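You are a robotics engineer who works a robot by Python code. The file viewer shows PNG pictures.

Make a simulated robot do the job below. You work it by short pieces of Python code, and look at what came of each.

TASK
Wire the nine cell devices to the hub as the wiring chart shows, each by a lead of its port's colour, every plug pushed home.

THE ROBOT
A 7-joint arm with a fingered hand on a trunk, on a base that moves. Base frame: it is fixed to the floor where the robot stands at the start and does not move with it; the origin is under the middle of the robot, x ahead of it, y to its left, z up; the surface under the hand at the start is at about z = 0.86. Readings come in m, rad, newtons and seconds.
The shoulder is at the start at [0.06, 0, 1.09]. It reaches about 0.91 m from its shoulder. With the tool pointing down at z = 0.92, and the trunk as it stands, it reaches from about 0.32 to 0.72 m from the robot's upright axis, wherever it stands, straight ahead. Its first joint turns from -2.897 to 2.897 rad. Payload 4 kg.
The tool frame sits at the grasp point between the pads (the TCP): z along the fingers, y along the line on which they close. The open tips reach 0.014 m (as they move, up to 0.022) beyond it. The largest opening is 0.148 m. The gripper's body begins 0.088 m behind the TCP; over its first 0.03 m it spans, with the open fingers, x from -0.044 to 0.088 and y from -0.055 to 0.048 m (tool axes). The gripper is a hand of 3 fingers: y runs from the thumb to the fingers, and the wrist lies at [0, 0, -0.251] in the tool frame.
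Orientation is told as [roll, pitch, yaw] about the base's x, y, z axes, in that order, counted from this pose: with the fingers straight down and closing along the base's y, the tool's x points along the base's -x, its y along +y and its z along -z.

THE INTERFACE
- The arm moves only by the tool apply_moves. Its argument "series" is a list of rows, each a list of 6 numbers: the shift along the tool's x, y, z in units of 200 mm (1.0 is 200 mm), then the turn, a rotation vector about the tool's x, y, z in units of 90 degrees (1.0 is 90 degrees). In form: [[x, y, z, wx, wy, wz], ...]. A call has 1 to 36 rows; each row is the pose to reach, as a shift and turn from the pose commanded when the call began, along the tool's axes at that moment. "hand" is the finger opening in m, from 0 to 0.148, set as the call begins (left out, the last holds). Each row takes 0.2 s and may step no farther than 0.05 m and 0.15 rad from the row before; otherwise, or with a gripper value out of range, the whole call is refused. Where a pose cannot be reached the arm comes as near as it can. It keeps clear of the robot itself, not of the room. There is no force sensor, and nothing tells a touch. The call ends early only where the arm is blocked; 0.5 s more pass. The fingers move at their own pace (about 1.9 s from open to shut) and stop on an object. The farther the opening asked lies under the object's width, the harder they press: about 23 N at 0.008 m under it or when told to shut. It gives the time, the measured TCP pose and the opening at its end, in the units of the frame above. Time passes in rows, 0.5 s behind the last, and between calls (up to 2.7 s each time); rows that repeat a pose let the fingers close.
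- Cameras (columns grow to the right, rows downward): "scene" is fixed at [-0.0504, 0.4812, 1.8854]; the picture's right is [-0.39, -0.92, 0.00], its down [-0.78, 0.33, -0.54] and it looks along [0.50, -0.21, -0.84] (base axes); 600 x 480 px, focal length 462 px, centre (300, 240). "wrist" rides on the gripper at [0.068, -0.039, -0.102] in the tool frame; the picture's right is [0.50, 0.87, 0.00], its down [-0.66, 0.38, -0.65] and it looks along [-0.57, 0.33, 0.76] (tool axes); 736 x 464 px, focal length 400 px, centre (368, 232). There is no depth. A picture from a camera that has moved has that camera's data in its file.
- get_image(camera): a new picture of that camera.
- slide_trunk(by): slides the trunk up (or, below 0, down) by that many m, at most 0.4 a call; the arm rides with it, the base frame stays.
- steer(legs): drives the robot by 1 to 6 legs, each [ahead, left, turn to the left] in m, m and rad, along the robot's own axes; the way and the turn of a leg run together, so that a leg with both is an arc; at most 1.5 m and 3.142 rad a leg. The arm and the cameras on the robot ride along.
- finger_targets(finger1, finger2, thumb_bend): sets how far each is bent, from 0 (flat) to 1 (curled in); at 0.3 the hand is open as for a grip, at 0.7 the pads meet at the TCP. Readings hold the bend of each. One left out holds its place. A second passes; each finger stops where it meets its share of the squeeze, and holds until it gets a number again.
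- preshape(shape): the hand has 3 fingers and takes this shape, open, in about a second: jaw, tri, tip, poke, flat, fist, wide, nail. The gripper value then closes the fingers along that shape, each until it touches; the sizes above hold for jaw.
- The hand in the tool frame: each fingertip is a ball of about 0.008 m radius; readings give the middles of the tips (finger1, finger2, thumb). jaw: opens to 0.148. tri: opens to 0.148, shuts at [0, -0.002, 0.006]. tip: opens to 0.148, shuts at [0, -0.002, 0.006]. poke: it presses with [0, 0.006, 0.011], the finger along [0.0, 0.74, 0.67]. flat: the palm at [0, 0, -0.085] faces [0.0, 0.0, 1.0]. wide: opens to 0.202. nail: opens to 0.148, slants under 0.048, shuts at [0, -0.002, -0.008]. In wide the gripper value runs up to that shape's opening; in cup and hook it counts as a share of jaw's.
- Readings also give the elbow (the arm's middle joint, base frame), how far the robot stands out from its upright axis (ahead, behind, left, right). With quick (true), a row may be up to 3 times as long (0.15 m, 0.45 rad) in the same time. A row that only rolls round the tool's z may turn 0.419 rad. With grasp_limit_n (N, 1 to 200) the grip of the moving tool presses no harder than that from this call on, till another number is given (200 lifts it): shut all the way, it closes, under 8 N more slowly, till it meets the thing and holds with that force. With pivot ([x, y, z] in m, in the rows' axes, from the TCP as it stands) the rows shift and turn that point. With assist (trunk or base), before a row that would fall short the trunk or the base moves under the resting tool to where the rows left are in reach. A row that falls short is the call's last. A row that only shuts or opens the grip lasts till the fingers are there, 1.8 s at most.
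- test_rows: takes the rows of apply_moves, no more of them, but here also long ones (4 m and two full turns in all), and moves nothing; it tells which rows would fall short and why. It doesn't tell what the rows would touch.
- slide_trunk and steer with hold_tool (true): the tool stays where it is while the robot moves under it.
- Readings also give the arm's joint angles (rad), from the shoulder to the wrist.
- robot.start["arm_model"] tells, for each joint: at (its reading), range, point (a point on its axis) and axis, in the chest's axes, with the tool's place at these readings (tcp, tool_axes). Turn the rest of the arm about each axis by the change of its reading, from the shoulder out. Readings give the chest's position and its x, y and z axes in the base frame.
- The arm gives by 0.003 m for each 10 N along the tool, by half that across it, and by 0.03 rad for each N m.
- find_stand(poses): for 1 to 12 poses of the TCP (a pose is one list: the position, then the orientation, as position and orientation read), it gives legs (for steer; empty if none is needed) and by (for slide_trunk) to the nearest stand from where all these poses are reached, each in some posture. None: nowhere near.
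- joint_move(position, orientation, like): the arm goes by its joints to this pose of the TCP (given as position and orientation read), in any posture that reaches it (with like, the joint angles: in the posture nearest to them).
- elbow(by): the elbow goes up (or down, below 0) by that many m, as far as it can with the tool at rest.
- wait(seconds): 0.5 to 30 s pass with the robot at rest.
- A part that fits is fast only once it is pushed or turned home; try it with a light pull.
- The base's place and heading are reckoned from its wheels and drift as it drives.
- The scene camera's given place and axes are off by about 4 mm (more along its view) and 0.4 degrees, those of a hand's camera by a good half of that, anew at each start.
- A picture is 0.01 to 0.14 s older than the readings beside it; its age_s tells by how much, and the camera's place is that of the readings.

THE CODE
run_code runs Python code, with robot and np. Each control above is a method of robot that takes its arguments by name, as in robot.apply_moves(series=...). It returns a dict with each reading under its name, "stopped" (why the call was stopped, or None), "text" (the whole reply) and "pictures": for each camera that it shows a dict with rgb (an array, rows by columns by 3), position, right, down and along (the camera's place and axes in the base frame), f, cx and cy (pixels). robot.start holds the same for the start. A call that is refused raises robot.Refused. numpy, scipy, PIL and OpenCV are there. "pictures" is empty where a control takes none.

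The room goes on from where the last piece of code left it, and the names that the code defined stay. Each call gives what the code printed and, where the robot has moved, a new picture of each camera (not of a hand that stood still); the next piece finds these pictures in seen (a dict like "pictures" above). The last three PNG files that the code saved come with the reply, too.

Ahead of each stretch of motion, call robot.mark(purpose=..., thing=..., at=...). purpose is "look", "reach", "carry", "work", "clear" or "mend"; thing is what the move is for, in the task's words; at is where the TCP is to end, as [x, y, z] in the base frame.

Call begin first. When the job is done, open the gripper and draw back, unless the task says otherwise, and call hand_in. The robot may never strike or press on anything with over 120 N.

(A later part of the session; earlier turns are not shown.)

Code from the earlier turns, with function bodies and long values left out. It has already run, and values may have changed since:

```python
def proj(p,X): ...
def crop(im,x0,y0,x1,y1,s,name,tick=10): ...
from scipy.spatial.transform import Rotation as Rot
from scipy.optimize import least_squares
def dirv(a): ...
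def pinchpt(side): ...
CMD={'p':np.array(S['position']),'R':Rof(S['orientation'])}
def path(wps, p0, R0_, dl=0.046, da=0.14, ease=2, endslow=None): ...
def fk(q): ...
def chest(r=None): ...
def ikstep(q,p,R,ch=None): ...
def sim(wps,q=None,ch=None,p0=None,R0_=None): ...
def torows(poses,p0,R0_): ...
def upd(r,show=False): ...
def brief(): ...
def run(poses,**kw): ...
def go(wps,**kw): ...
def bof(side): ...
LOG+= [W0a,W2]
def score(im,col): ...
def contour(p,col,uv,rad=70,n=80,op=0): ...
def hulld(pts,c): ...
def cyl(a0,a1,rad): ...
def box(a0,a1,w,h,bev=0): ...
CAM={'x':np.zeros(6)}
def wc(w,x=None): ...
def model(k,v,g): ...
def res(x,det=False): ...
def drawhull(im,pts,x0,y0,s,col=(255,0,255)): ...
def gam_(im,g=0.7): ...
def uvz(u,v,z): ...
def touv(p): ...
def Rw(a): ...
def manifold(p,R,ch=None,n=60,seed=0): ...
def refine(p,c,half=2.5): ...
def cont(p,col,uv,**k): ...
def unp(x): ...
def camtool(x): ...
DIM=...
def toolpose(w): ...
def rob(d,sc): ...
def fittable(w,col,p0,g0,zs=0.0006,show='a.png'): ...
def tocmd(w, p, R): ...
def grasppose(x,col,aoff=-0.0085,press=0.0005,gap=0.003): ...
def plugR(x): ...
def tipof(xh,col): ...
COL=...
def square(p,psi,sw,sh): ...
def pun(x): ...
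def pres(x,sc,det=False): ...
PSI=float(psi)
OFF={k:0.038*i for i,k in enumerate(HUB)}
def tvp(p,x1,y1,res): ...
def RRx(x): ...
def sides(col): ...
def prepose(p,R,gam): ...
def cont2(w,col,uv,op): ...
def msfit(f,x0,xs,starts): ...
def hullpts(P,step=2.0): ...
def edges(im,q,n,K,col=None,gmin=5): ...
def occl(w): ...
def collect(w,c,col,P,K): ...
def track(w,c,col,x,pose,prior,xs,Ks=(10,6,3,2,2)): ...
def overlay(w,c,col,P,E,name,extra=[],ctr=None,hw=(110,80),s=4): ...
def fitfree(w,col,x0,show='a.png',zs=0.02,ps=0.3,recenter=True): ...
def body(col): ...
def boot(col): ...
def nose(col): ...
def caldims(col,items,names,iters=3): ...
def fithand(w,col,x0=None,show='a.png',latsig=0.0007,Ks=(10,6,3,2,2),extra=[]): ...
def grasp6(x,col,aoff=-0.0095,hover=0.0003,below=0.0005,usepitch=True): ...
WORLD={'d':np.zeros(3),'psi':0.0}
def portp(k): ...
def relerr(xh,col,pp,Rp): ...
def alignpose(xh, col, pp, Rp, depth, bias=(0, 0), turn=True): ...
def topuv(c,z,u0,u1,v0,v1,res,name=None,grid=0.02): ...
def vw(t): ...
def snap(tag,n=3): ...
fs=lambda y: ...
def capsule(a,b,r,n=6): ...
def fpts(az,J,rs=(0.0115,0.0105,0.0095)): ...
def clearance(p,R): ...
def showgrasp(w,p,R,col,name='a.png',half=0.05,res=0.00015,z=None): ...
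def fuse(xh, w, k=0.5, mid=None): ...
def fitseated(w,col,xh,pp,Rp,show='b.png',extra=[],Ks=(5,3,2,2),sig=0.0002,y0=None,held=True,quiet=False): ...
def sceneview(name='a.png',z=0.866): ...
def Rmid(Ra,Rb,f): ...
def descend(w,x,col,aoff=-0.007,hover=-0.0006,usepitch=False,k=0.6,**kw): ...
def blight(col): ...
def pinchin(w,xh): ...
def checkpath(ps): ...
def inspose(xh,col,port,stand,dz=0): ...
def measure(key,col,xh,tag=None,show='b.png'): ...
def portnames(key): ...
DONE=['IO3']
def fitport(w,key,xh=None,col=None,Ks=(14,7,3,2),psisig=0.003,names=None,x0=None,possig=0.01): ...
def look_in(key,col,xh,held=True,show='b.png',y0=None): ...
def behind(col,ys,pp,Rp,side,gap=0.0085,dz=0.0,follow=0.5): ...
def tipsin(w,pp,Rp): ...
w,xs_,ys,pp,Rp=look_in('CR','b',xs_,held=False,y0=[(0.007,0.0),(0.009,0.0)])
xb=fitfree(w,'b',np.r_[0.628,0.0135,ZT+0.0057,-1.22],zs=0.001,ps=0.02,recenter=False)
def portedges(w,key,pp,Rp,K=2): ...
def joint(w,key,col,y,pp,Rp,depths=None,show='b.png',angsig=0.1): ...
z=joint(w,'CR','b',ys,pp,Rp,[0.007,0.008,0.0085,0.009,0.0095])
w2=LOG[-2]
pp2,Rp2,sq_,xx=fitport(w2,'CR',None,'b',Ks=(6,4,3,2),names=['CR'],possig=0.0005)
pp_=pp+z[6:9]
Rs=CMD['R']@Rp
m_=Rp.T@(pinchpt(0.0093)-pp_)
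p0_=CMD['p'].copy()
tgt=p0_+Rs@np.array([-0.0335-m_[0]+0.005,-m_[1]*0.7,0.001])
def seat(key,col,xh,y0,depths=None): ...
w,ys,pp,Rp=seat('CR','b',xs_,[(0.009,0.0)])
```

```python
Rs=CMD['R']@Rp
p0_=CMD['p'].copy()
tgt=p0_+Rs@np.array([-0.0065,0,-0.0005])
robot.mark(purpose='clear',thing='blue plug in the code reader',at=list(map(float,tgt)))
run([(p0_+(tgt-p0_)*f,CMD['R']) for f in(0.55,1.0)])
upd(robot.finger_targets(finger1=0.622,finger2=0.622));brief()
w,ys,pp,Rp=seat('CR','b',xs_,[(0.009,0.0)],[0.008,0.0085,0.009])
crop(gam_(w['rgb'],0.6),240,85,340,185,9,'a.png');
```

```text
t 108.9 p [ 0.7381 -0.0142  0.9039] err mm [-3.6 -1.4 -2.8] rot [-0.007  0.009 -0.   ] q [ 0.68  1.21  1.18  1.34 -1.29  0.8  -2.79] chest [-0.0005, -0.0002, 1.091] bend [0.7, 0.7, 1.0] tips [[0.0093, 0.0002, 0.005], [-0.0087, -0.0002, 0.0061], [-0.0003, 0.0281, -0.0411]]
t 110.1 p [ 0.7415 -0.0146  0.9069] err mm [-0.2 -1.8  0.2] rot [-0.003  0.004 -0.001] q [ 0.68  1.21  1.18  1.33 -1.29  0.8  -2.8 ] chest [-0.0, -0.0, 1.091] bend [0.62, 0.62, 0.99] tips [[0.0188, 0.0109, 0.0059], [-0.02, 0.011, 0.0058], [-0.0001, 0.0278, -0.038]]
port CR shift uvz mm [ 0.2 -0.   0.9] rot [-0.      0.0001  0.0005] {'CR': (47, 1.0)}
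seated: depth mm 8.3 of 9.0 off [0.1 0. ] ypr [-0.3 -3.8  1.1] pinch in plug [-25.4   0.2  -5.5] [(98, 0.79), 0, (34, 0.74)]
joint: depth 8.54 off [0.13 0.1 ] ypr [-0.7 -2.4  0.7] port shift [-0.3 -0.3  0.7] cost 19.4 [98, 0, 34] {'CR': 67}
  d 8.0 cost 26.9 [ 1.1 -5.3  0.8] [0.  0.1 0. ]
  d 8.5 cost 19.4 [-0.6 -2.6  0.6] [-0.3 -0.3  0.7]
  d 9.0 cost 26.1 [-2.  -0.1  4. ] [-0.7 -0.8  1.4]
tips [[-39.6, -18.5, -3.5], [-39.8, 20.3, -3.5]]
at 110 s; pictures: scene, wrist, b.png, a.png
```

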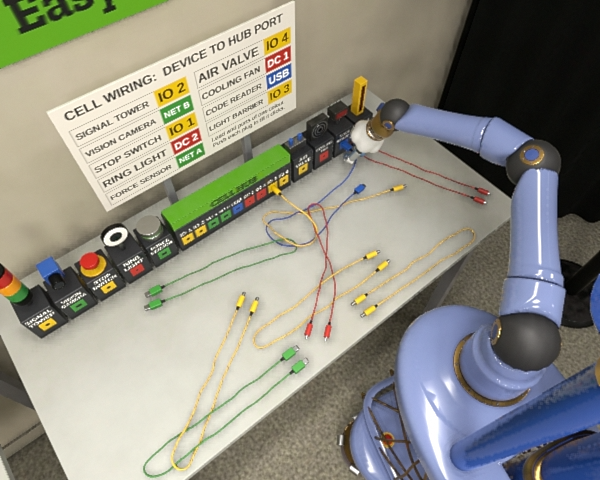

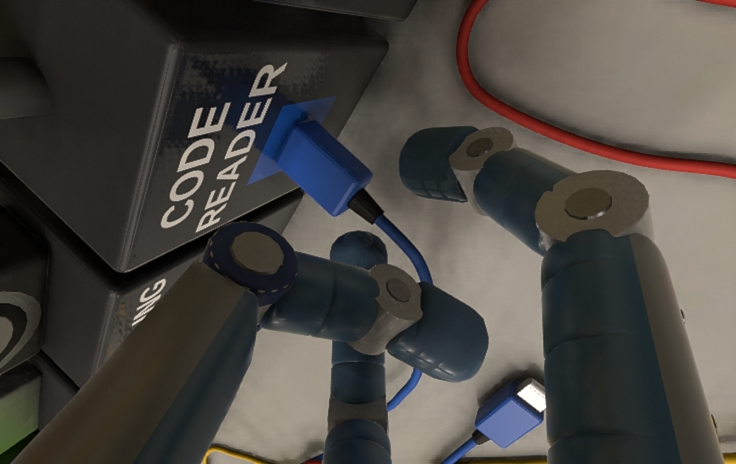

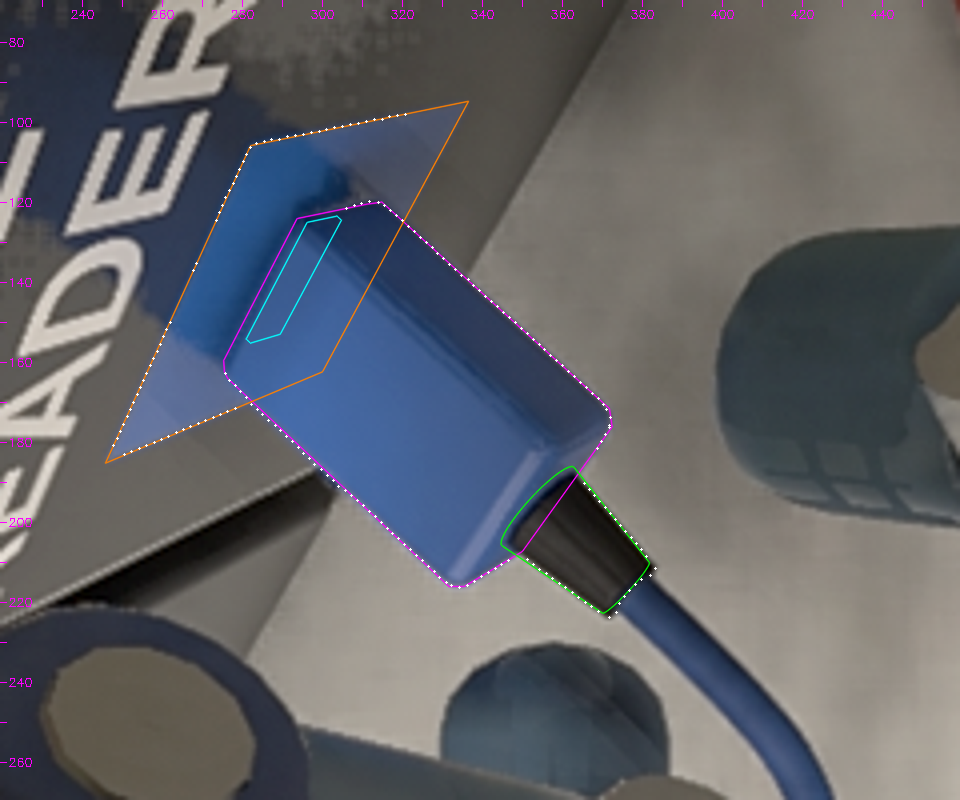

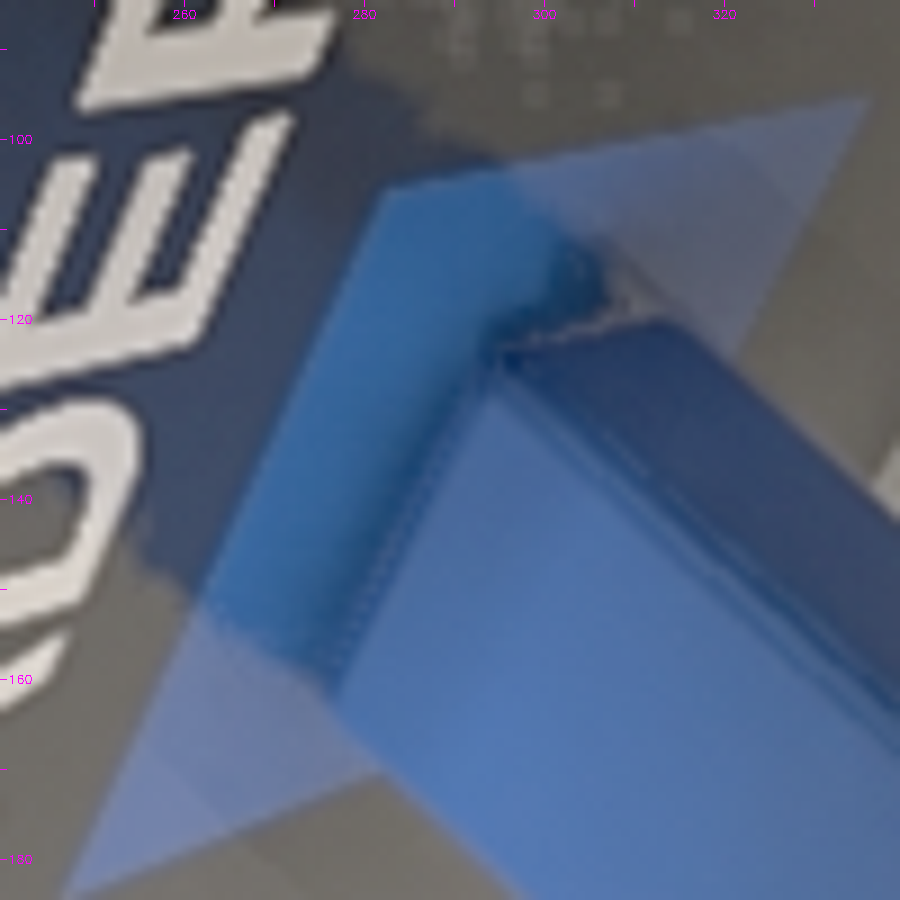

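```python
DONE.append('CR')
xh=None
for t in('at','light','firm','CR'):
    q=vw(t);print(t,q['r']['t'],q['r']['bend'],q['r']['fingertips'][:2],'tp',q['tp'],'cp',q['cp']);xh=fithand(q,'b',xh,latsig=0.003,show=None)
for q in LOG[-13:-6]: print(q['tag'],q['r']['t'],q['r']['bend'],q['r']['fingertips'][:2],((q['tp']-q['cp'])*1e3).round(1),touv(q['cp']),q['cp'][2])
for t in('atY2e','lightY2e','firmY2e','IO3g'):
    q=vw(t);print(t,q['r']['t'],q['r']['bend'],q['r']['fingertips'][:2],'tp',q['tp'],'cp',q['cp']);xh=fithand(q,'y',None,latsig=0.003,show=None)
print(blight('b'),blight('y'),sides('b'),sides('y'))
```

```text
at 82.5 [0.62, 0.62, 0.99] [[0.019, 0.0113, 0.0063], [-0.0202, 0.0116, 0.0052]] tp [0.6593 0.0396 0.8792] cp [0.6588 0.0393 0.8798]
hand: centre(G) mm [  2.1   1.2 -13. ] ypr [ 0.2 -0.5 -0.4] pinch in plug mm [-9.1 -0.6  2.2] half gap 19.6 tip(G) [ 24.7   1.3 -13.2] [(87, 0.98), (40, 0.93), (36, 0.69)]
light 83.8 [0.65, 0.64, 0.99] [[0.0139, 0.0125, 0.0048], [-0.016, 0.0107, 0.0045]] tp [0.6574 0.0385 0.8798] cp [0.6588 0.0393 0.8798]
hand: centre(G) mm [ -0.1   0.3 -12. ] ypr [-0.7 -0.7 -0.9] pinch in plug mm [-7.7  0.6  2.1] half gap 14.9 tip(G) [ 22.6  -0.  -12.3] [(78, 0.92), (38, 0.87), (29, 0.72)]
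firm 84.6 [0.67, 0.66, 1.0] [[0.0127, 0.0062, 0.0034], [-0.0152, 0.0074, 0.005]] tp [0.6574 0.0388 0.8796] cp [0.6588 0.0393 0.8798]
hand: centre(G) mm [ 4.  -0.  -9.9] ypr [ 0.5  0.9 -2.7] pinch in plug mm [-7.7  1.2  3. ] half gap 14.0 tip(G) [26.6  0.2 -9.5] [(83, 0.78), (39, 0.79), (23, 0.48)]
CR 87.7 [0.67, 0.65, 1.0] [[0.0127, 0.0074, 0.0034], [-0.0152, 0.0074, 0.005]] tp [ 0.7394 -0.0172  0.9085] cp [ 0.7398 -0.0161  0.9089]
hand: centre(G) mm [  4.1   0.2 -10.1] ypr [-2.2  4.4 -2.6] pinch in plug mm [-8.2  0.6  3.4] half gap 14.0 tip(G) [26.7 -0.7 -8.4] [(85, 0.89), (42, 0.88), (23, 0.65)]
CRin 89.7 [0.67, 0.65, 1.0] [[0.0122, 0.0086, 0.004], [-0.0139, 0.0089, 0.0048]] [ 0.3 -0.3 -0.3] [ 0.729  -0.2086  0.9112] 0.9112226562170467
CRin 90.7 [0.69, 0.67, 1.0] [[0.0123, 0.0061, 0.0022], [-0.0147, 0.0056, 0.0039]] [-2.3 -1.  -0.4] [ 0.729  -0.2086  0.9112] 0.9112226562170467
CRin 91.7 [0.69, 0.67, 1.0] [[0.011, 0.0064, 0.0032], [-0.0147, 0.0056, 0.0039]] [-0.6 -1.4  0.4] [ 0.7326 -0.2086  0.9105] 0.9105195704628626
CRin 93.0 [0.62, 0.62, 0.99] [[0.0211, 0.0118, 0.0038], [-0.02, 0.0107, 0.0058]] [ 0.4 -0.5 -0. ] [ 0.7326 -0.2086  0.9105] 0.9105195704628626
CRin 95.9 [0.69, 0.68, 1.0] [[0.0087, 0.0048, 0.0069], [-0.01, 0.0041, 0.0068]] [ 0.3 -1.2 -0.4] [ 0.7053 -0.2062  0.9066] 0.906564736527855
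CRin 95.9 [0.69, 0.68, 1.0] [[0.0087, 0.0048, 0.0069], [-0.01, 0.0041, 0.0068]] [ 0.3 -1.2 -0.4] [ 0.7053 -0.2062  0.9066] 0.906564736527855
CRin 97.8 [0.69, 0.63, 1.0] [[0.0113, 0.0002, 0.0064], [-0.0142, 0.0119, 0.0086]] [-2.5 -0.9  0.9] [ 0.7193 -0.2074  0.907 ] 0.9069953681149632
atY2e 57.8 [0.63, 0.64, 1.0] [[0.018, 0.0104, 0.0052], [-0.0177, 0.0106, 0.005]] tp [0.6738 0.2276 0.8793] cp [0.6743 0.2295 0.8795]
hand: centre(G) mm [  7.4   0.8 -11.6] ypr [ 3.1 -2.5  0. ] pinch in plug mm [-14.   -0.2   1.3] half gap 17.8 tip(G) [ 33.    2.2 -12.7] [(97, 0.96), (38, 1.0), (35, 0.8)]
lightY2e 59.1 [0.65, 0.65, 1.0] [[0.0148, 0.0127, 0.0042], [-0.0143, 0.0119, 0.0045]] tp [0.6741 0.2281 0.8792] cp [0.6743 0.2295 0.8795]
hand: centre(G) mm [  2.6  -0.4 -11.6] ypr [ 1.9 -1.4  0. ] pinch in plug mm [-11.1   0.5   1.4] half gap 14.6 tip(G) [ 28.3   0.4 -12.2] [(90, 0.98), (40, 0.88), (30, 0.9)]
firmY2e 60.3 [0.69, 0.68, 1.0] [[0.0125, 0.0047, 0.0032], [-0.0131, 0.0042, 0.004]] tp [0.6737 0.2285 0.8794] cp [0.6743 0.2295 0.8795]
hand: centre(G) mm [ 9.6  0.8 -7. ] ypr [ 1.8 -2.4 -0. ] pinch in plug mm [-11.7  -0.1   1.1] half gap 12.8 tip(G) [35.3  1.6 -8.1] [(89, 0.97), (39, 1.0), (24, 0.71)]
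IO3g 61.9 [0.69, 0.68, 1.0] [[0.0125, 0.0047, 0.0032], [-0.0131, 0.0042, 0.004]] tp [0.665  0.2286 0.9058] cp [0.6638 0.2284 0.9055]
hand: centre(G) mm [ 9.9  1.5 -8. ] ypr [ 1.5 -0.1 -0. ] pinch in plug mm [-11.9  -0.9   2.7] half gap 12.8 tip(G) [35.6  2.2 -8.1] [(90, 0.98), (40, 0.97), (23, 0.91)]
0.6575622761543334 0.6658448286623806 (0.01922694773731426, 0.01522694773731426) (0.0179, 0.0139)
at 110 s; pictures: none, as the robot has not moved
```

```python
col='b';x0=xb.copy()
p,R=grasp6(x0,col,aoff=-0.0095,hover=-0.0006,usepitch=False);pre=prepose(p,R,x0[3])
U=dirv(PSI+WORLD['psi'])
w1=(CMD['p']-0.016*U+[0,0,0.022],CMD['R'])
w2=((w1[0]+pre[0])/2+[0,0,0.012],Rmid(CMD['R'],R,0.5))
ps=path([w1,w2,pre],CMD['p'],CMD['R'])
if checkpath(ps):
    robot.mark(purpose='reach',thing='second plug of the blue lead',at=list(map(float,p)))
    run(ps);w=snap('pre');x=fitfree(w,col,x0,zs=0.001,ps=0.02)
```

```text
rows 14 min clearance 28.4 every row is in reach
t 113.3 p [0.6195 0.0422 0.9075] err mm [ 1.5 -0.3 -0.3] rot [ 0.001 -0.002 -0.005] q [ 0.22  0.98  0.86  1.45 -1.27  1.36 -0.93] chest [-0.0, 0.0001, 1.0906] bend [0.62, 0.62, 1.0] tips [[0.0188, 0.0109, 0.0059], [-0.02, 0.011, 0.0058], [-0.0001, 0.0278, -0.038]]
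plug b [0.6287 0.0117 0.8663] above rest mm -0.1 yaw -1.217 pitch,roll deg [-0.3  0. ] [(102, 1.0), (32, 0.88), (17, 0.94)]
at 113 s; pictures: scene, wrist, a.png
```

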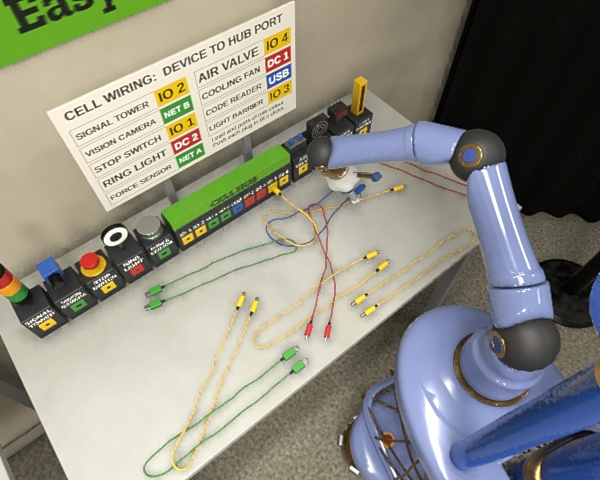

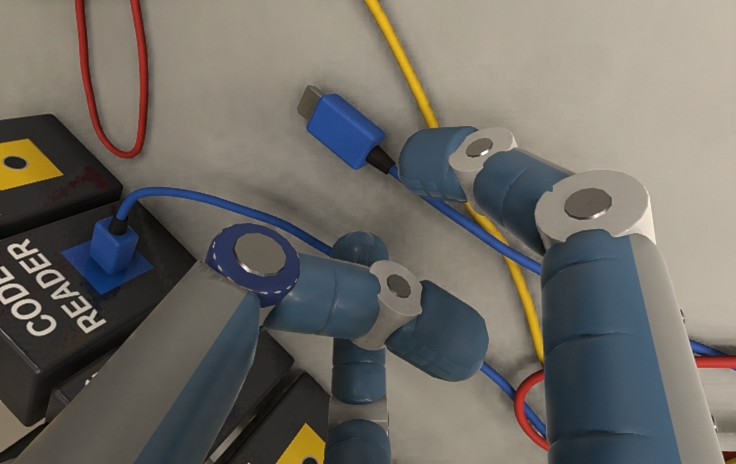

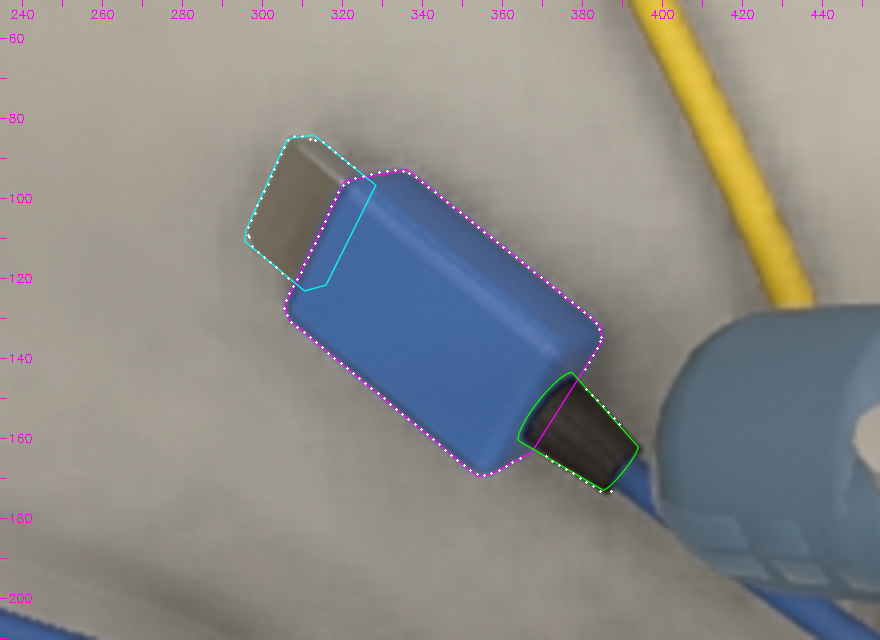

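```python
p,R=grasp6(x,col,aoff=-0.0098,hover=-0.0006,usepitch=False)
showgrasp(w,p,R,col,'a.png')
```

```text
at 113 s; pictures: a.png
```

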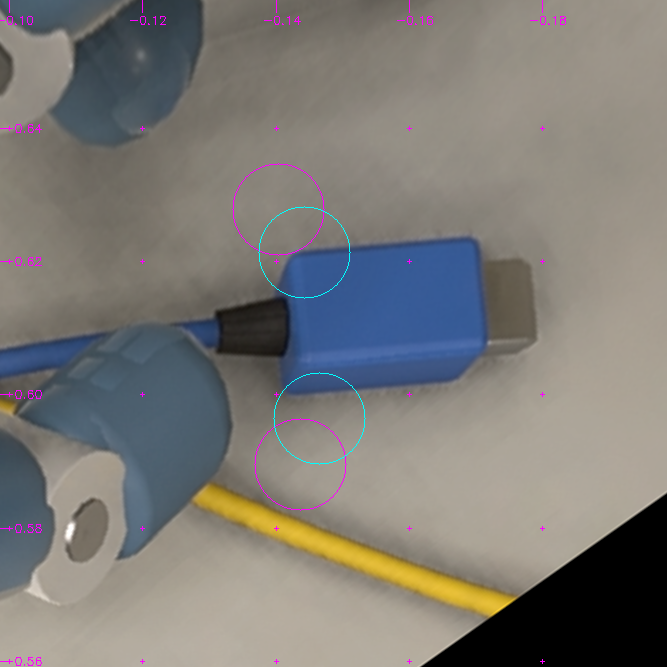

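```python
def pick(w,x,col,aoff,tol=0.002):
    q,xh=descend(w,x,col,aoff);pin=pinchin(q,xh)
    if abs(pin[1])>tol or pin[2]>0.0035 or pin[0]<-0.0155 or pin[0]>-0.006: print('CHECK');return q,xh,False
    b=blight(col);upd(robot.finger_targets(finger1=b,finger2=b));q=snap('light');xh=fithand(q,col,xh,latsig=0.003);pin=pinchin(q,xh)
    if pin[0]<-0.0128 or pin[2]>0.0035: print('CHECK');return q,xh,False
    upd(robot.finger_targets(finger1=0.85,finger2=0.85));brief();q=snap('firm');xh=fithand(q,col,None,latsig=0.003)
    return q,xh,True
q,xh,ok=pick(w,x,col,-0.008)
```

```text
t 114.8 p [0.6289 0.0152 0.8798] err mm [ 0.6 -1.1 -0. ] rot [-0.001  0.001 -0.002] q [ 0.25  1.02  0.82  1.46 -1.31  1.29 -0.95] chest [-0.0001, 0.0001, 1.0906] bend [0.62, 0.62, 1.0] tips [[0.0188, 0.0109, 0.0059], [-0.02, 0.011, 0.0058], [-0.0001, 0.0278, -0.038]]
hand: centre(G) mm [  3.    0.8 -13.6] ypr [ 0.4 -1.3 -0.5] pinch in plug mm [-9.6 -0.2  2.8] half gap 19.4 tip(G) [ 25.6   1.  -14.1] [(90, 0.96), (35, 0.83), (35, 0.57)]
hand: centre(G) mm [  4.9   0.5 -13.7] ypr [ 3.8 -1.8  0.1] pinch in plug mm [-8.4  0.1  3.8] half gap 15.3 tip(G) [ 27.5   2.  -14.4] [(88, 0.88), (37, 0.89), (29, 0.69)]
CHECK
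at 116 s; pictures: scene, wrist, a.png
```

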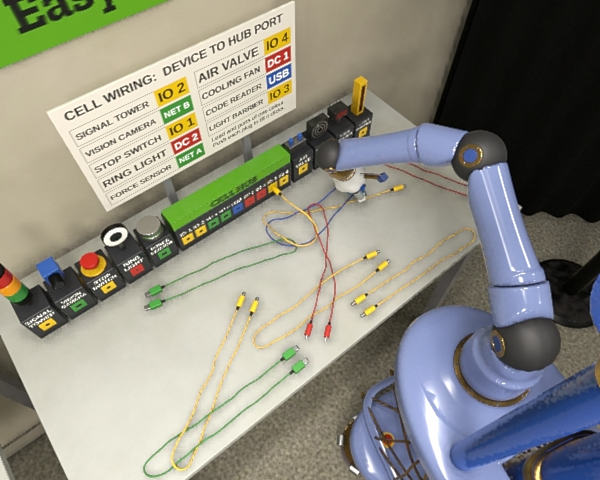

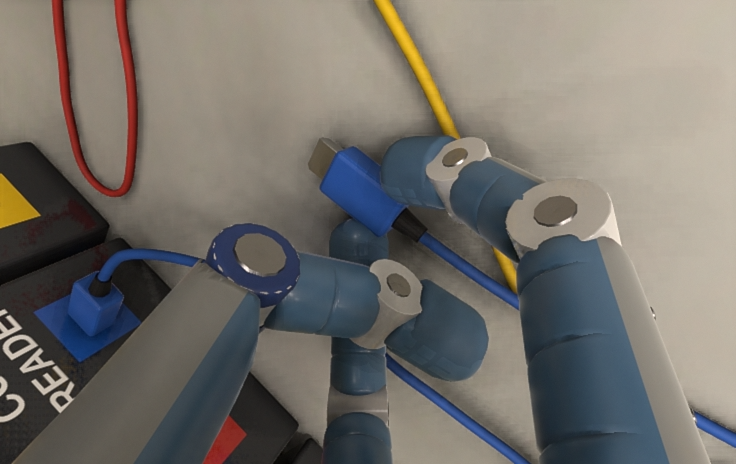

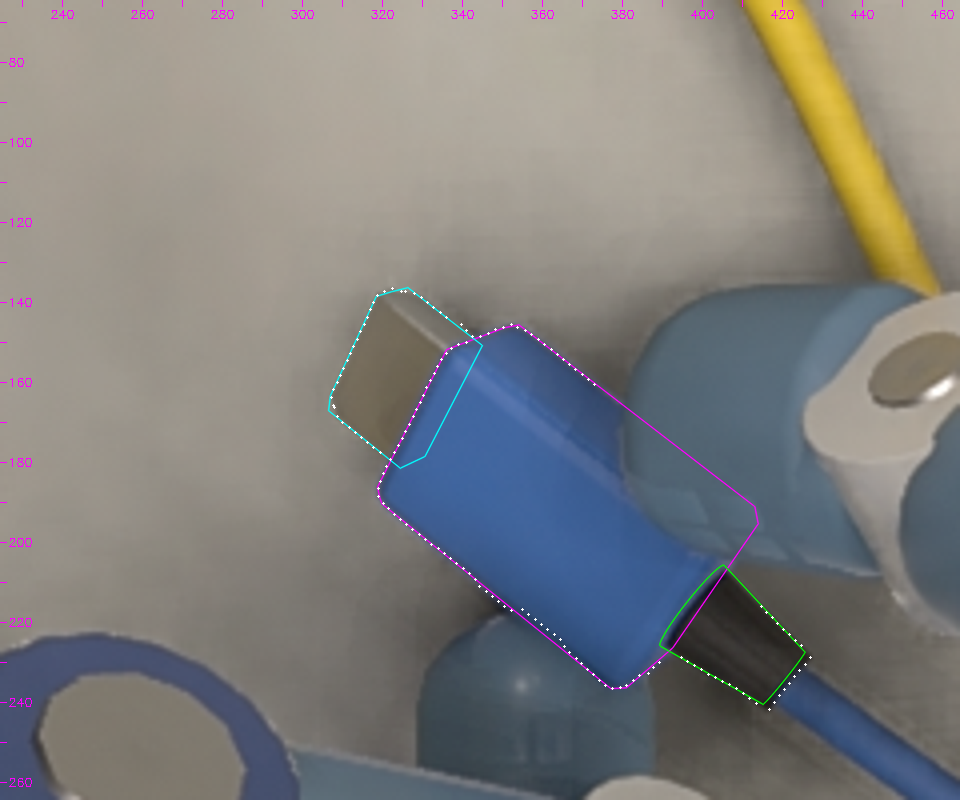

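```python
run([(CMD['p']+[0,0,-0.002],CMD['R'])])
upd(robot.finger_targets(finger1=0.85,finger2=0.85));brief();q=snap('firm');xh=fithand(q,col,None,latsig=0.003)
```

```text
t 116.7 p [0.6295 0.0171 0.8787] err mm [1.2 0.8 0.9] rot [-0.001  0.001 -0.002] q [ 0.24  1.02  0.81  1.46 -1.32  1.28 -0.95] chest [-0.0001, 0.0001, 1.0906] bend [0.65, 0.66, 1.0] tips [[0.0156, 0.0103, 0.0049], [-0.0136, 0.0079, 0.0032], [-0.0001, 0.0278, -0.038]]
t 117.7 p [0.6295 0.017  0.8787] err mm [1.2 0.7 0.9] rot [-0.001  0.001 -0.002] q [ 0.25  1.02  0.81  1.46 -1.32  1.28 -0.95] chest [-0.0001, 0.0001, 1.0906] bend [0.66, 0.69, 1.0] tips [[0.0154, 0.0061, 0.0038], [-0.013, 0.0041, 0.003], [-0.0001, 0.0278, -0.038]]
hand: centre(G) mm [ 6.1 -1.6 -9. ] ypr [0.6 2.2 5.5] pinch in plug mm [-8.7  0.8  3.8] half gap 14.2 tip(G) [28.8 -1.4 -8.2] [(95, 0.81), (41, 0.59), (17, 0.24)]
at 118 s; pictures: scene, wrist, a.png
```

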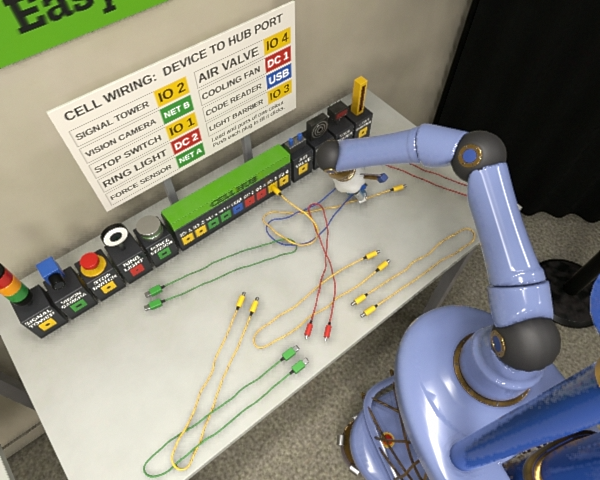

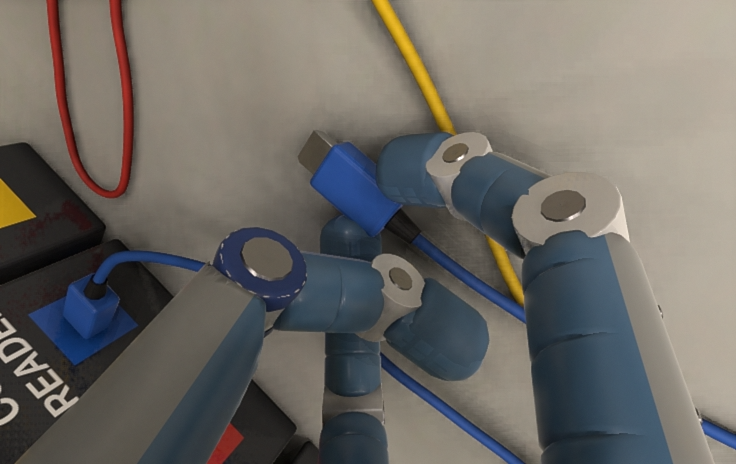

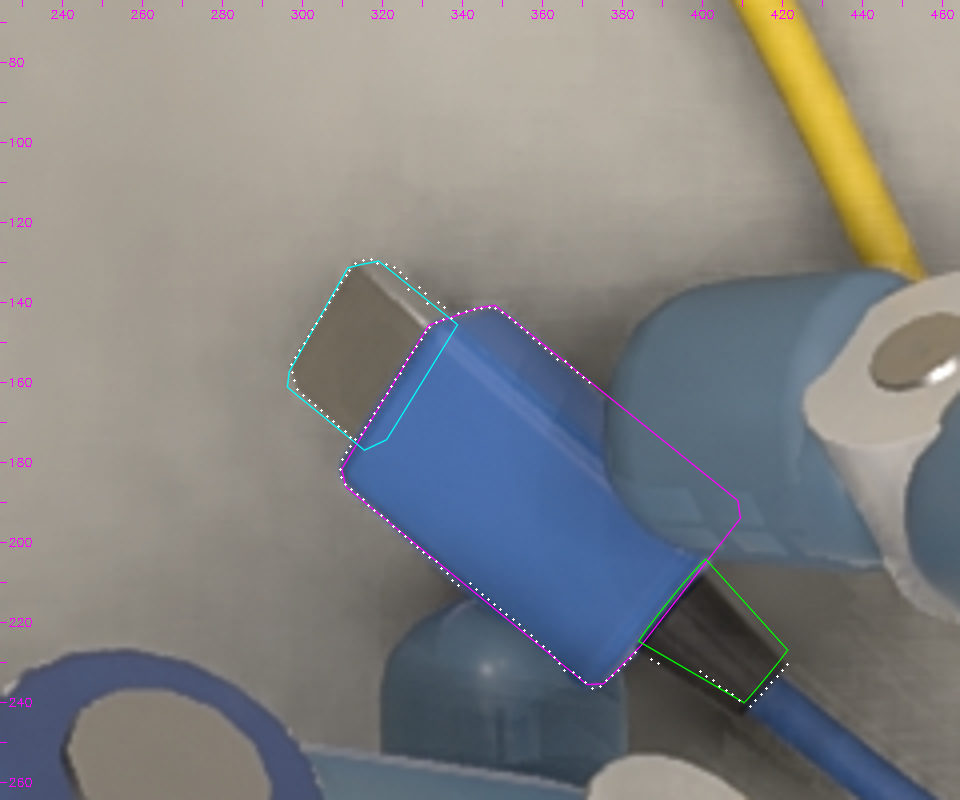

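```python
def carrypath(key,col,xh,stand=0.008,h=0.045,via=None,back=0.035):
    P,R=inspose(xh,col,portp(key),stand);U=dirv(PSI+WORLD['psi']);p0,R0=CMD['p'],CMD['R']
    w1=(p0+[0,0,0.022],R0)
    wa=(P-back*U+[0,0,0.014],Rmid(R0,R,0.97))
    mids=via or [((p0+wa[0])/2,0.55)]
    ws=[w1]+[(np.r_[m[:2],P[2]+h-0.012 if len(m)<3 or via is None else m[2]],Rmid(R0,R,f)) for m,f in mids]+[wa,(P,R)]
    return path(ws,p0,R0,endslow=3),P
ps,P=carrypath('USB',col,xh)
print(np.array([np.r_[touv(p)[:2],p[2]] for p,_ in ps]).round(3))
if checkpath(ps):
    robot.mark(purpose='carry',thing='blue plug to the hub port USB',at=list(map(float,P)))
    run(ps);w,xh,pp,Rp=measure('USB',col,xh)
```

```text
[[ 0.611 -0.149  0.892]
 [ 0.611 -0.148  0.906]
 [ 0.613 -0.135  0.918]
 [ 0.618 -0.112  0.927]
 [ 0.624 -0.083  0.934]
 [ 0.63  -0.05   0.938]
 [ 0.637 -0.017  0.94 ]
 [ 0.643  0.013  0.941]
 [ 0.649  0.048  0.94 ]
 [ 0.657  0.086  0.937]
 [ 0.664  0.123  0.932]
 [ 0.67   0.152  0.926]
 [ 0.678  0.165  0.919]
 [ 0.698  0.164  0.912]
 [ 0.708  0.163  0.908]]
rows 15 min clearance 23.0 every row is in reach
t 121.1 p [0.6411 0.3435 0.9072] err mm [ 1.   0.3 -0.7] rot [-0.     0.005 -0.001] q [-0.09  1.14  1.03  1.28 -1.48  1.05 -2.05] chest [-0.0, 0.0002, 1.0908] bend [0.66, 0.69, 1.0] tips [[0.0154, 0.0061, 0.0038], [-0.013, 0.0041, 0.003], [-0.0001, 0.0278, -0.038]]
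hand: centre(G) mm [ 6.2 -1.3 -8.7] ypr [0.5 2.7 3.6] pinch in plug mm [-8.7  0.4  3.6] half gap 14.2 tip(G) [28.8 -1.1 -7.6] [(87, 0.83), (42, 0.88), (28, 0.61)]
port USB shift uvz mm [-0.5  1.4  1.2] rot [-0.0004  0.0004  0.001 ] {'DC1': (67, 1.0), 'USB': (57, 0.96), 'NB': (40, 1.0)}
tip from socket (in, left, up) mm [-7.79 -1.82 -2.16] ypr [-0.1  0.4 -2. ]
at 122 s; pictures: scene, wrist, b.png
```

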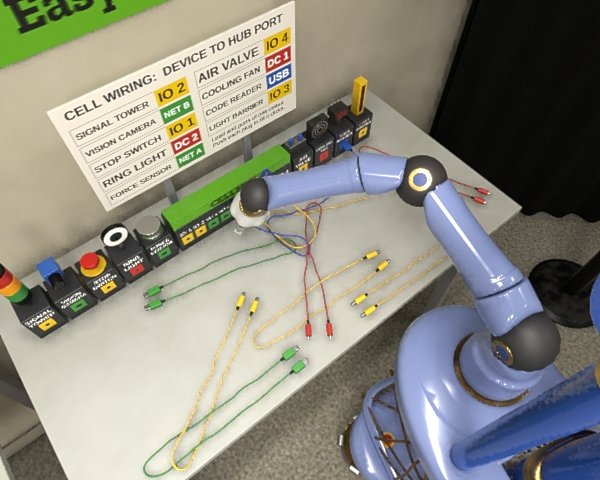

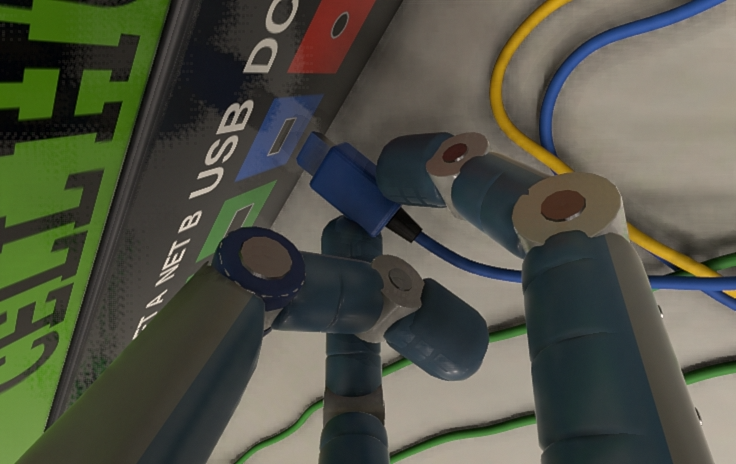

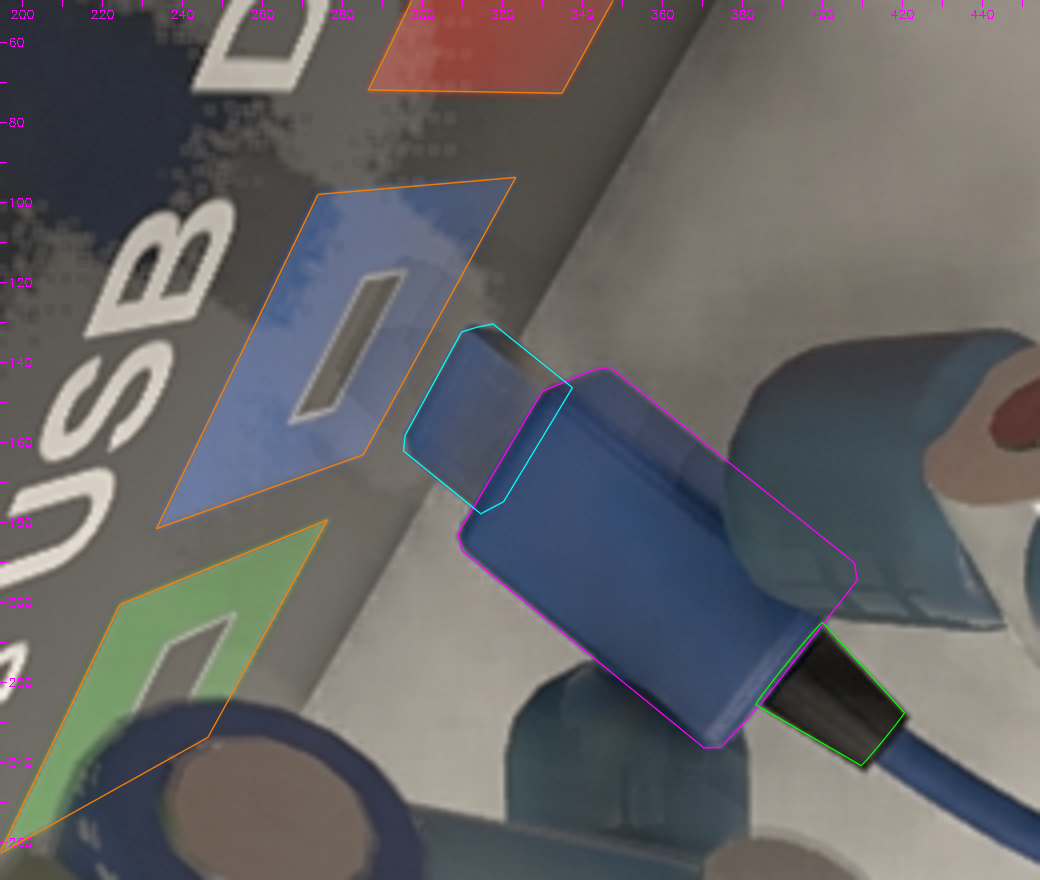

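```python
def insert(key,col,xh,pp,Rp,dmax,up=0.001,bias=(0,0.0003)):
    ds=[-0.004,-0.0015,0.001,0.0035]+([0.0035+(dmax-0.0035)/2] if dmax>0.0065 else [])+[dmax]
    ps=[alignpose(xh,col,pp,Rp,d,bias=(bias[0],bias[1]+up*max(0,d-0.002)/(dmax-0.002))) for d in ds]
    a=Rot.from_matrix(CMD['R'].T@ps[0][1]).magnitude()
    if a>0.12: ps=path([ps[0]],CMD['p'],CMD['R'],ease=0)+ps[1:]
    print('clearance',clearance(*ps[-1]))
    robot.mark(purpose='work',thing='plug into '+NAME[key],at=list(map(float,ps[-1][0])))
    run(ps)
NAME=dict(ST='the signal tower',VC='the vision camera',SS='the stop switch',RL='the ring light',FS='the force sensor',AV='the air valve',CF='the cooling fan',CR='the code reader',LB='the light barrier',IO1='hub port IO 1',IO2='hub port IO 2',IO3='hub port IO 3',IO4='hub port IO 4',DC1='hub port DC 1',DC2='hub port DC 2',USB='hub port USB',NA='hub port NET A',NB='hub port NET B')
insert('USB',col,xh,pp,Rp,0.009)
w,ys,pp,Rp=seat('USB',col,xh,[(0.002,0.03),(0.004,0.03),(0.007,0.03)])
```

```text
clearance {'f1': 15.6, 'f2': 15.3, 'th': 5.8, 'cam': 33.4, 'palm': 27.3}
t 123.3 p [0.654  0.3482 0.9127] err mm [-1.9 -0.9  1.1] rot [-0.004  0.006 -0.001] q [-0.1   1.18  1.08  1.2  -1.46  1.07 -2.12] chest [-0.0007, -0.0001, 1.0913] bend [0.65, 0.68, 1.0] tips [[0.0159, 0.0092, 0.0049], [-0.0122, 0.0069, 0.0034], [-0.0001, 0.0278, -0.038]]
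port USB shift uvz mm [-0.2  0.4  0.9] rot [-0.0002  0.0004  0.0008] {'DC1': (72, 1.0), 'USB': (82, 0.87), 'NB': (19, 1.0)}
seated: depth mm 2.7 of 9.0 off [0. 0.] ypr [ 0.  -3.1  0.6] pinch in plug [-8.  -0.3  3.4] [(80, 0.82), (34, 0.5), (29, 0.83)]
joint: depth 2.80 off [0.08 0.03] ypr [-0.1 -2.4  1. ] port shift [-0.1 -0.1  0.3] cost 46.8 [82, 34, 29] {'DC1': 108, 'USB': 106, 'NB': 30}
tips [[-28.5, -14.2, 4.3], [-26.8, 13.9, 4.8]]
at 123 s; pictures: scene, wrist, b.png
```

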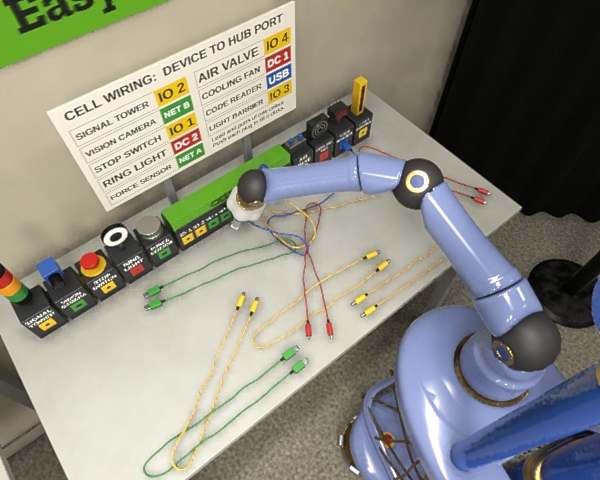

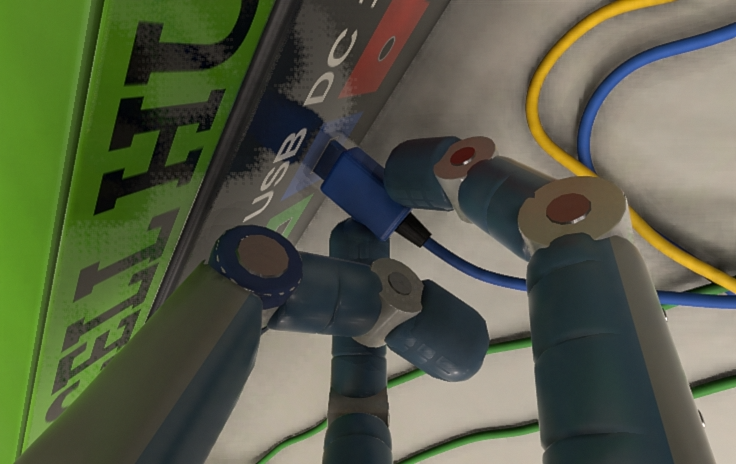

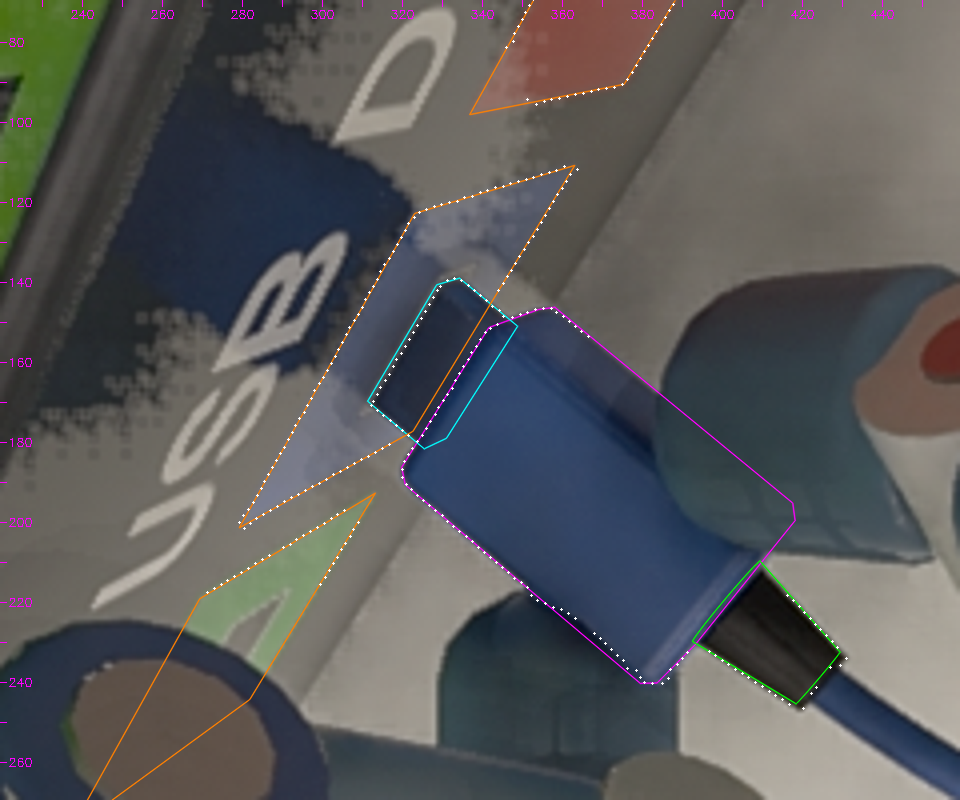

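```python
def push(d,n=3):
    Rs=CMD['R']@Rp;p0_=CMD['p'].copy();tgt=p0_+Rs@np.array(d)
    fs={1:(1,),2:(0.55,1),3:(0.4,0.75,1),4:(0.3,0.62,0.86,1),5:(0.2,0.45,0.68,0.87,1),6:(0.15,0.35,0.55,0.72,0.87,1.0)}[n]
    run([(p0_+(tgt-p0_)*f,CMD['R']) for f in fs])
push([0.0045,0,-0.0006])
w,ys,pp,Rp=seat('USB',col,xh,[(0.003,0.0),(0.005,0.0),(0.008,0.0)])
```

```text
t 124.1 p [0.6594 0.3489 0.9118] err mm [-0.9 -1.3  0.7] rot [-0.005  0.007 -0.002] q [-0.11  1.19  1.07  1.16 -1.46  1.07 -2.14] chest [-0.0003, 0.0001, 1.0912] bend [0.66, 0.68, 1.0] tips [[0.0134, 0.0081, 0.0041], [-0.0122, 0.0069, 0.0034], [-0.0001, 0.0278, -0.038]]
port USB shift uvz mm [-0.6  1.7  0.3] rot [-0.0003  0.0004  0.0019] {'DC1': (79, 1.0), 'USB': (83, 0.81), 'NB': (15, 0.87)}
seated: depth mm 3.8 of 9.0 off [-0. -0.] ypr [ 1.5 -2.8 -0.1] pinch in plug [-3.2  1.4  3.9] [(59, 0.92), (31, 0.45), (22, 0.68)]
joint: depth 3.83 off [-0.02 -0.01] ypr [ 1.5 -2.8  0.4] port shift [-0.  -0.   0.1] cost 37.3 [60, 31, 23] {'DC1': 117, 'USB': 105, 'NB': 24}
tips [[-22.3, -12.0, 5.2], [-21.3, 13.6, 4.7]]
at 124 s; pictures: scene, wrist, b.png
```

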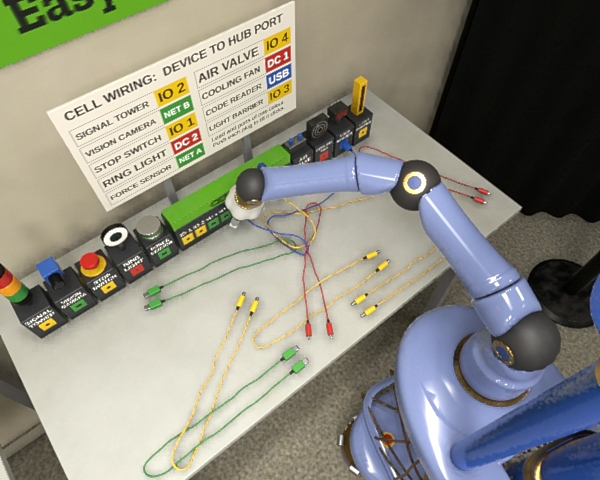

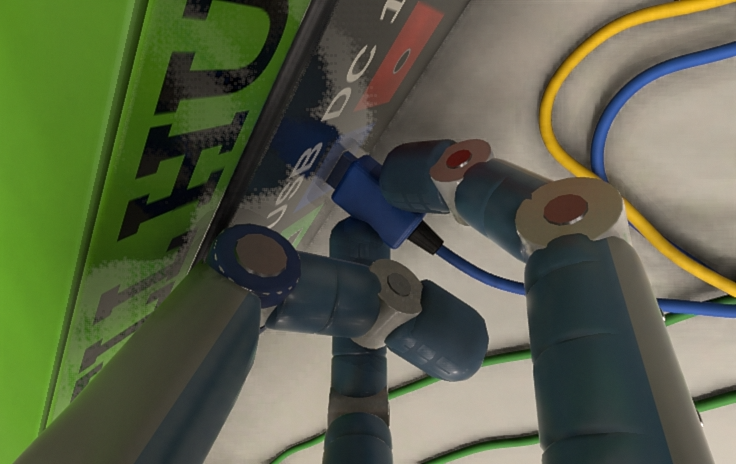

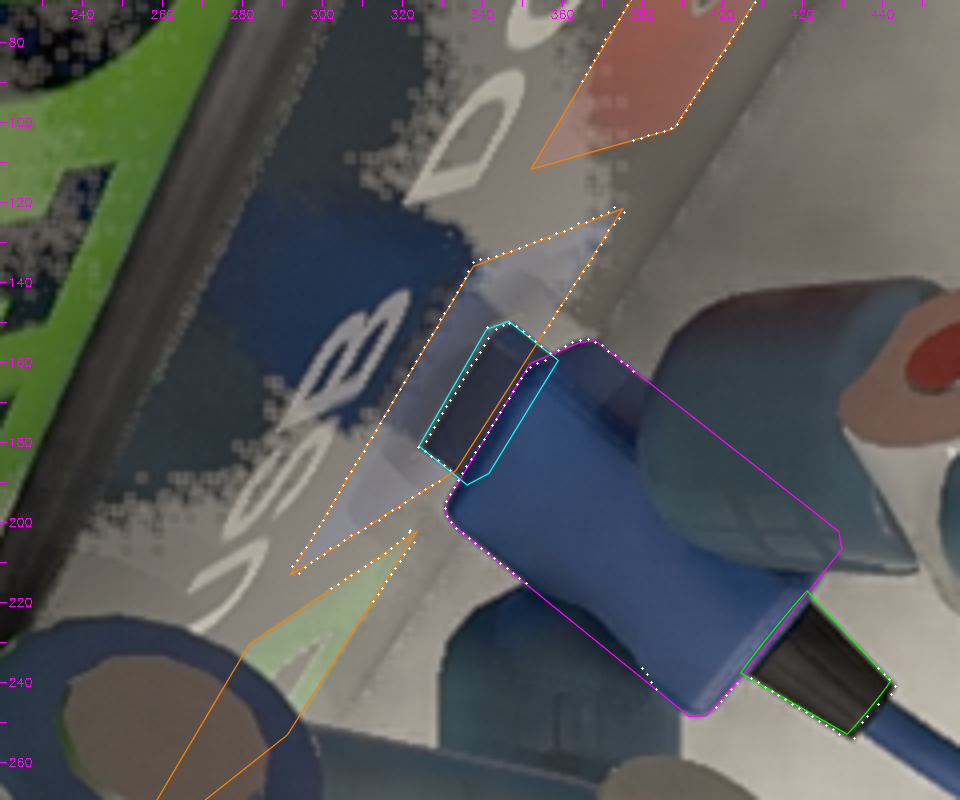

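```python
def gobehind(key,col,xh,ys,pp,Rp,gap=0.0085,dz=-0.001,follow=0.0):
    b=0.632 if col in'yr' else 0.622
    upd(robot.finger_targets(finger1=b,finger2=b))
    P,R=behind(col,ys,pp,Rp,0.0093,gap=gap,dz=dz,follow=follow)
    go([(P,R)],dl=0.009,ease=0,endslow=1)
    w,y,pp,Rp=seat(key,col,xh,[(ys[0],0.0),(ys[0],0.08)])
    cab=cablept(col,y);print('cable at',(cab*1e3).round(1),'pinch would be',(Rp.T@(pinchpt(0.0093)-pp)*1e3).round(1))
    return w,y,pp,Rp
def cablept(col,y,gap=0.0075):
    d=DIM[col];return np.r_[0,y[1:3]]-RRx(y)[:,0]*(d['nl']-y[0]+d['L']+gap)
w,ys,pp,Rp=gobehind('USB',col,xh,ys,pp,Rp)
```

```text
t 126.5 p [0.6392 0.3422 0.9062] err mm [ 0.1 -0.4  0. ] rot [-0.002  0.005 -0.001] q [-0.    1.13  1.07  1.4  -1.52  0.93 -1.97] chest [-0.0, 0.0002, 1.0912] bend [0.62, 0.62, 1.0] tips [[0.0203, 0.0121, 0.0062], [-0.02, 0.0111, 0.0062], [0.001, 0.0284, -0.0388]]
port USB shift uvz mm [0.5 1.  0.2] rot [-0.0004  0.0003  0.0005] {'DC1': (66, 1.0), 'USB': (63, 1.0), 'NB': (47, 1.0)}
seated: depth mm 4.0 of 9.0 off [-0. -0.] ypr [ 4.5 -0.6 -1.3] pinch in plug [-26.5   3.3  -5.5] [(121, 0.96), (29, 0.55), (32, 0.81)]
joint: depth 4.01 off [-0.09 -0.02] ypr [ 4.4 -0.6 -2.4] port shift [-0.1 -0.1  0.1] cost 41.0 [121, 29, 32] {'DC1': 100, 'USB': 97, 'NB': 70}
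tips [[-45.6, -20.5, -5.5], [-44.8, 19.8, -5.0]]
cable at [-39.6  -3.1   0.4] pinch would be [-39.9  -0.2  -2. ]
at 126 s; pictures: scene, wrist, b.png
```

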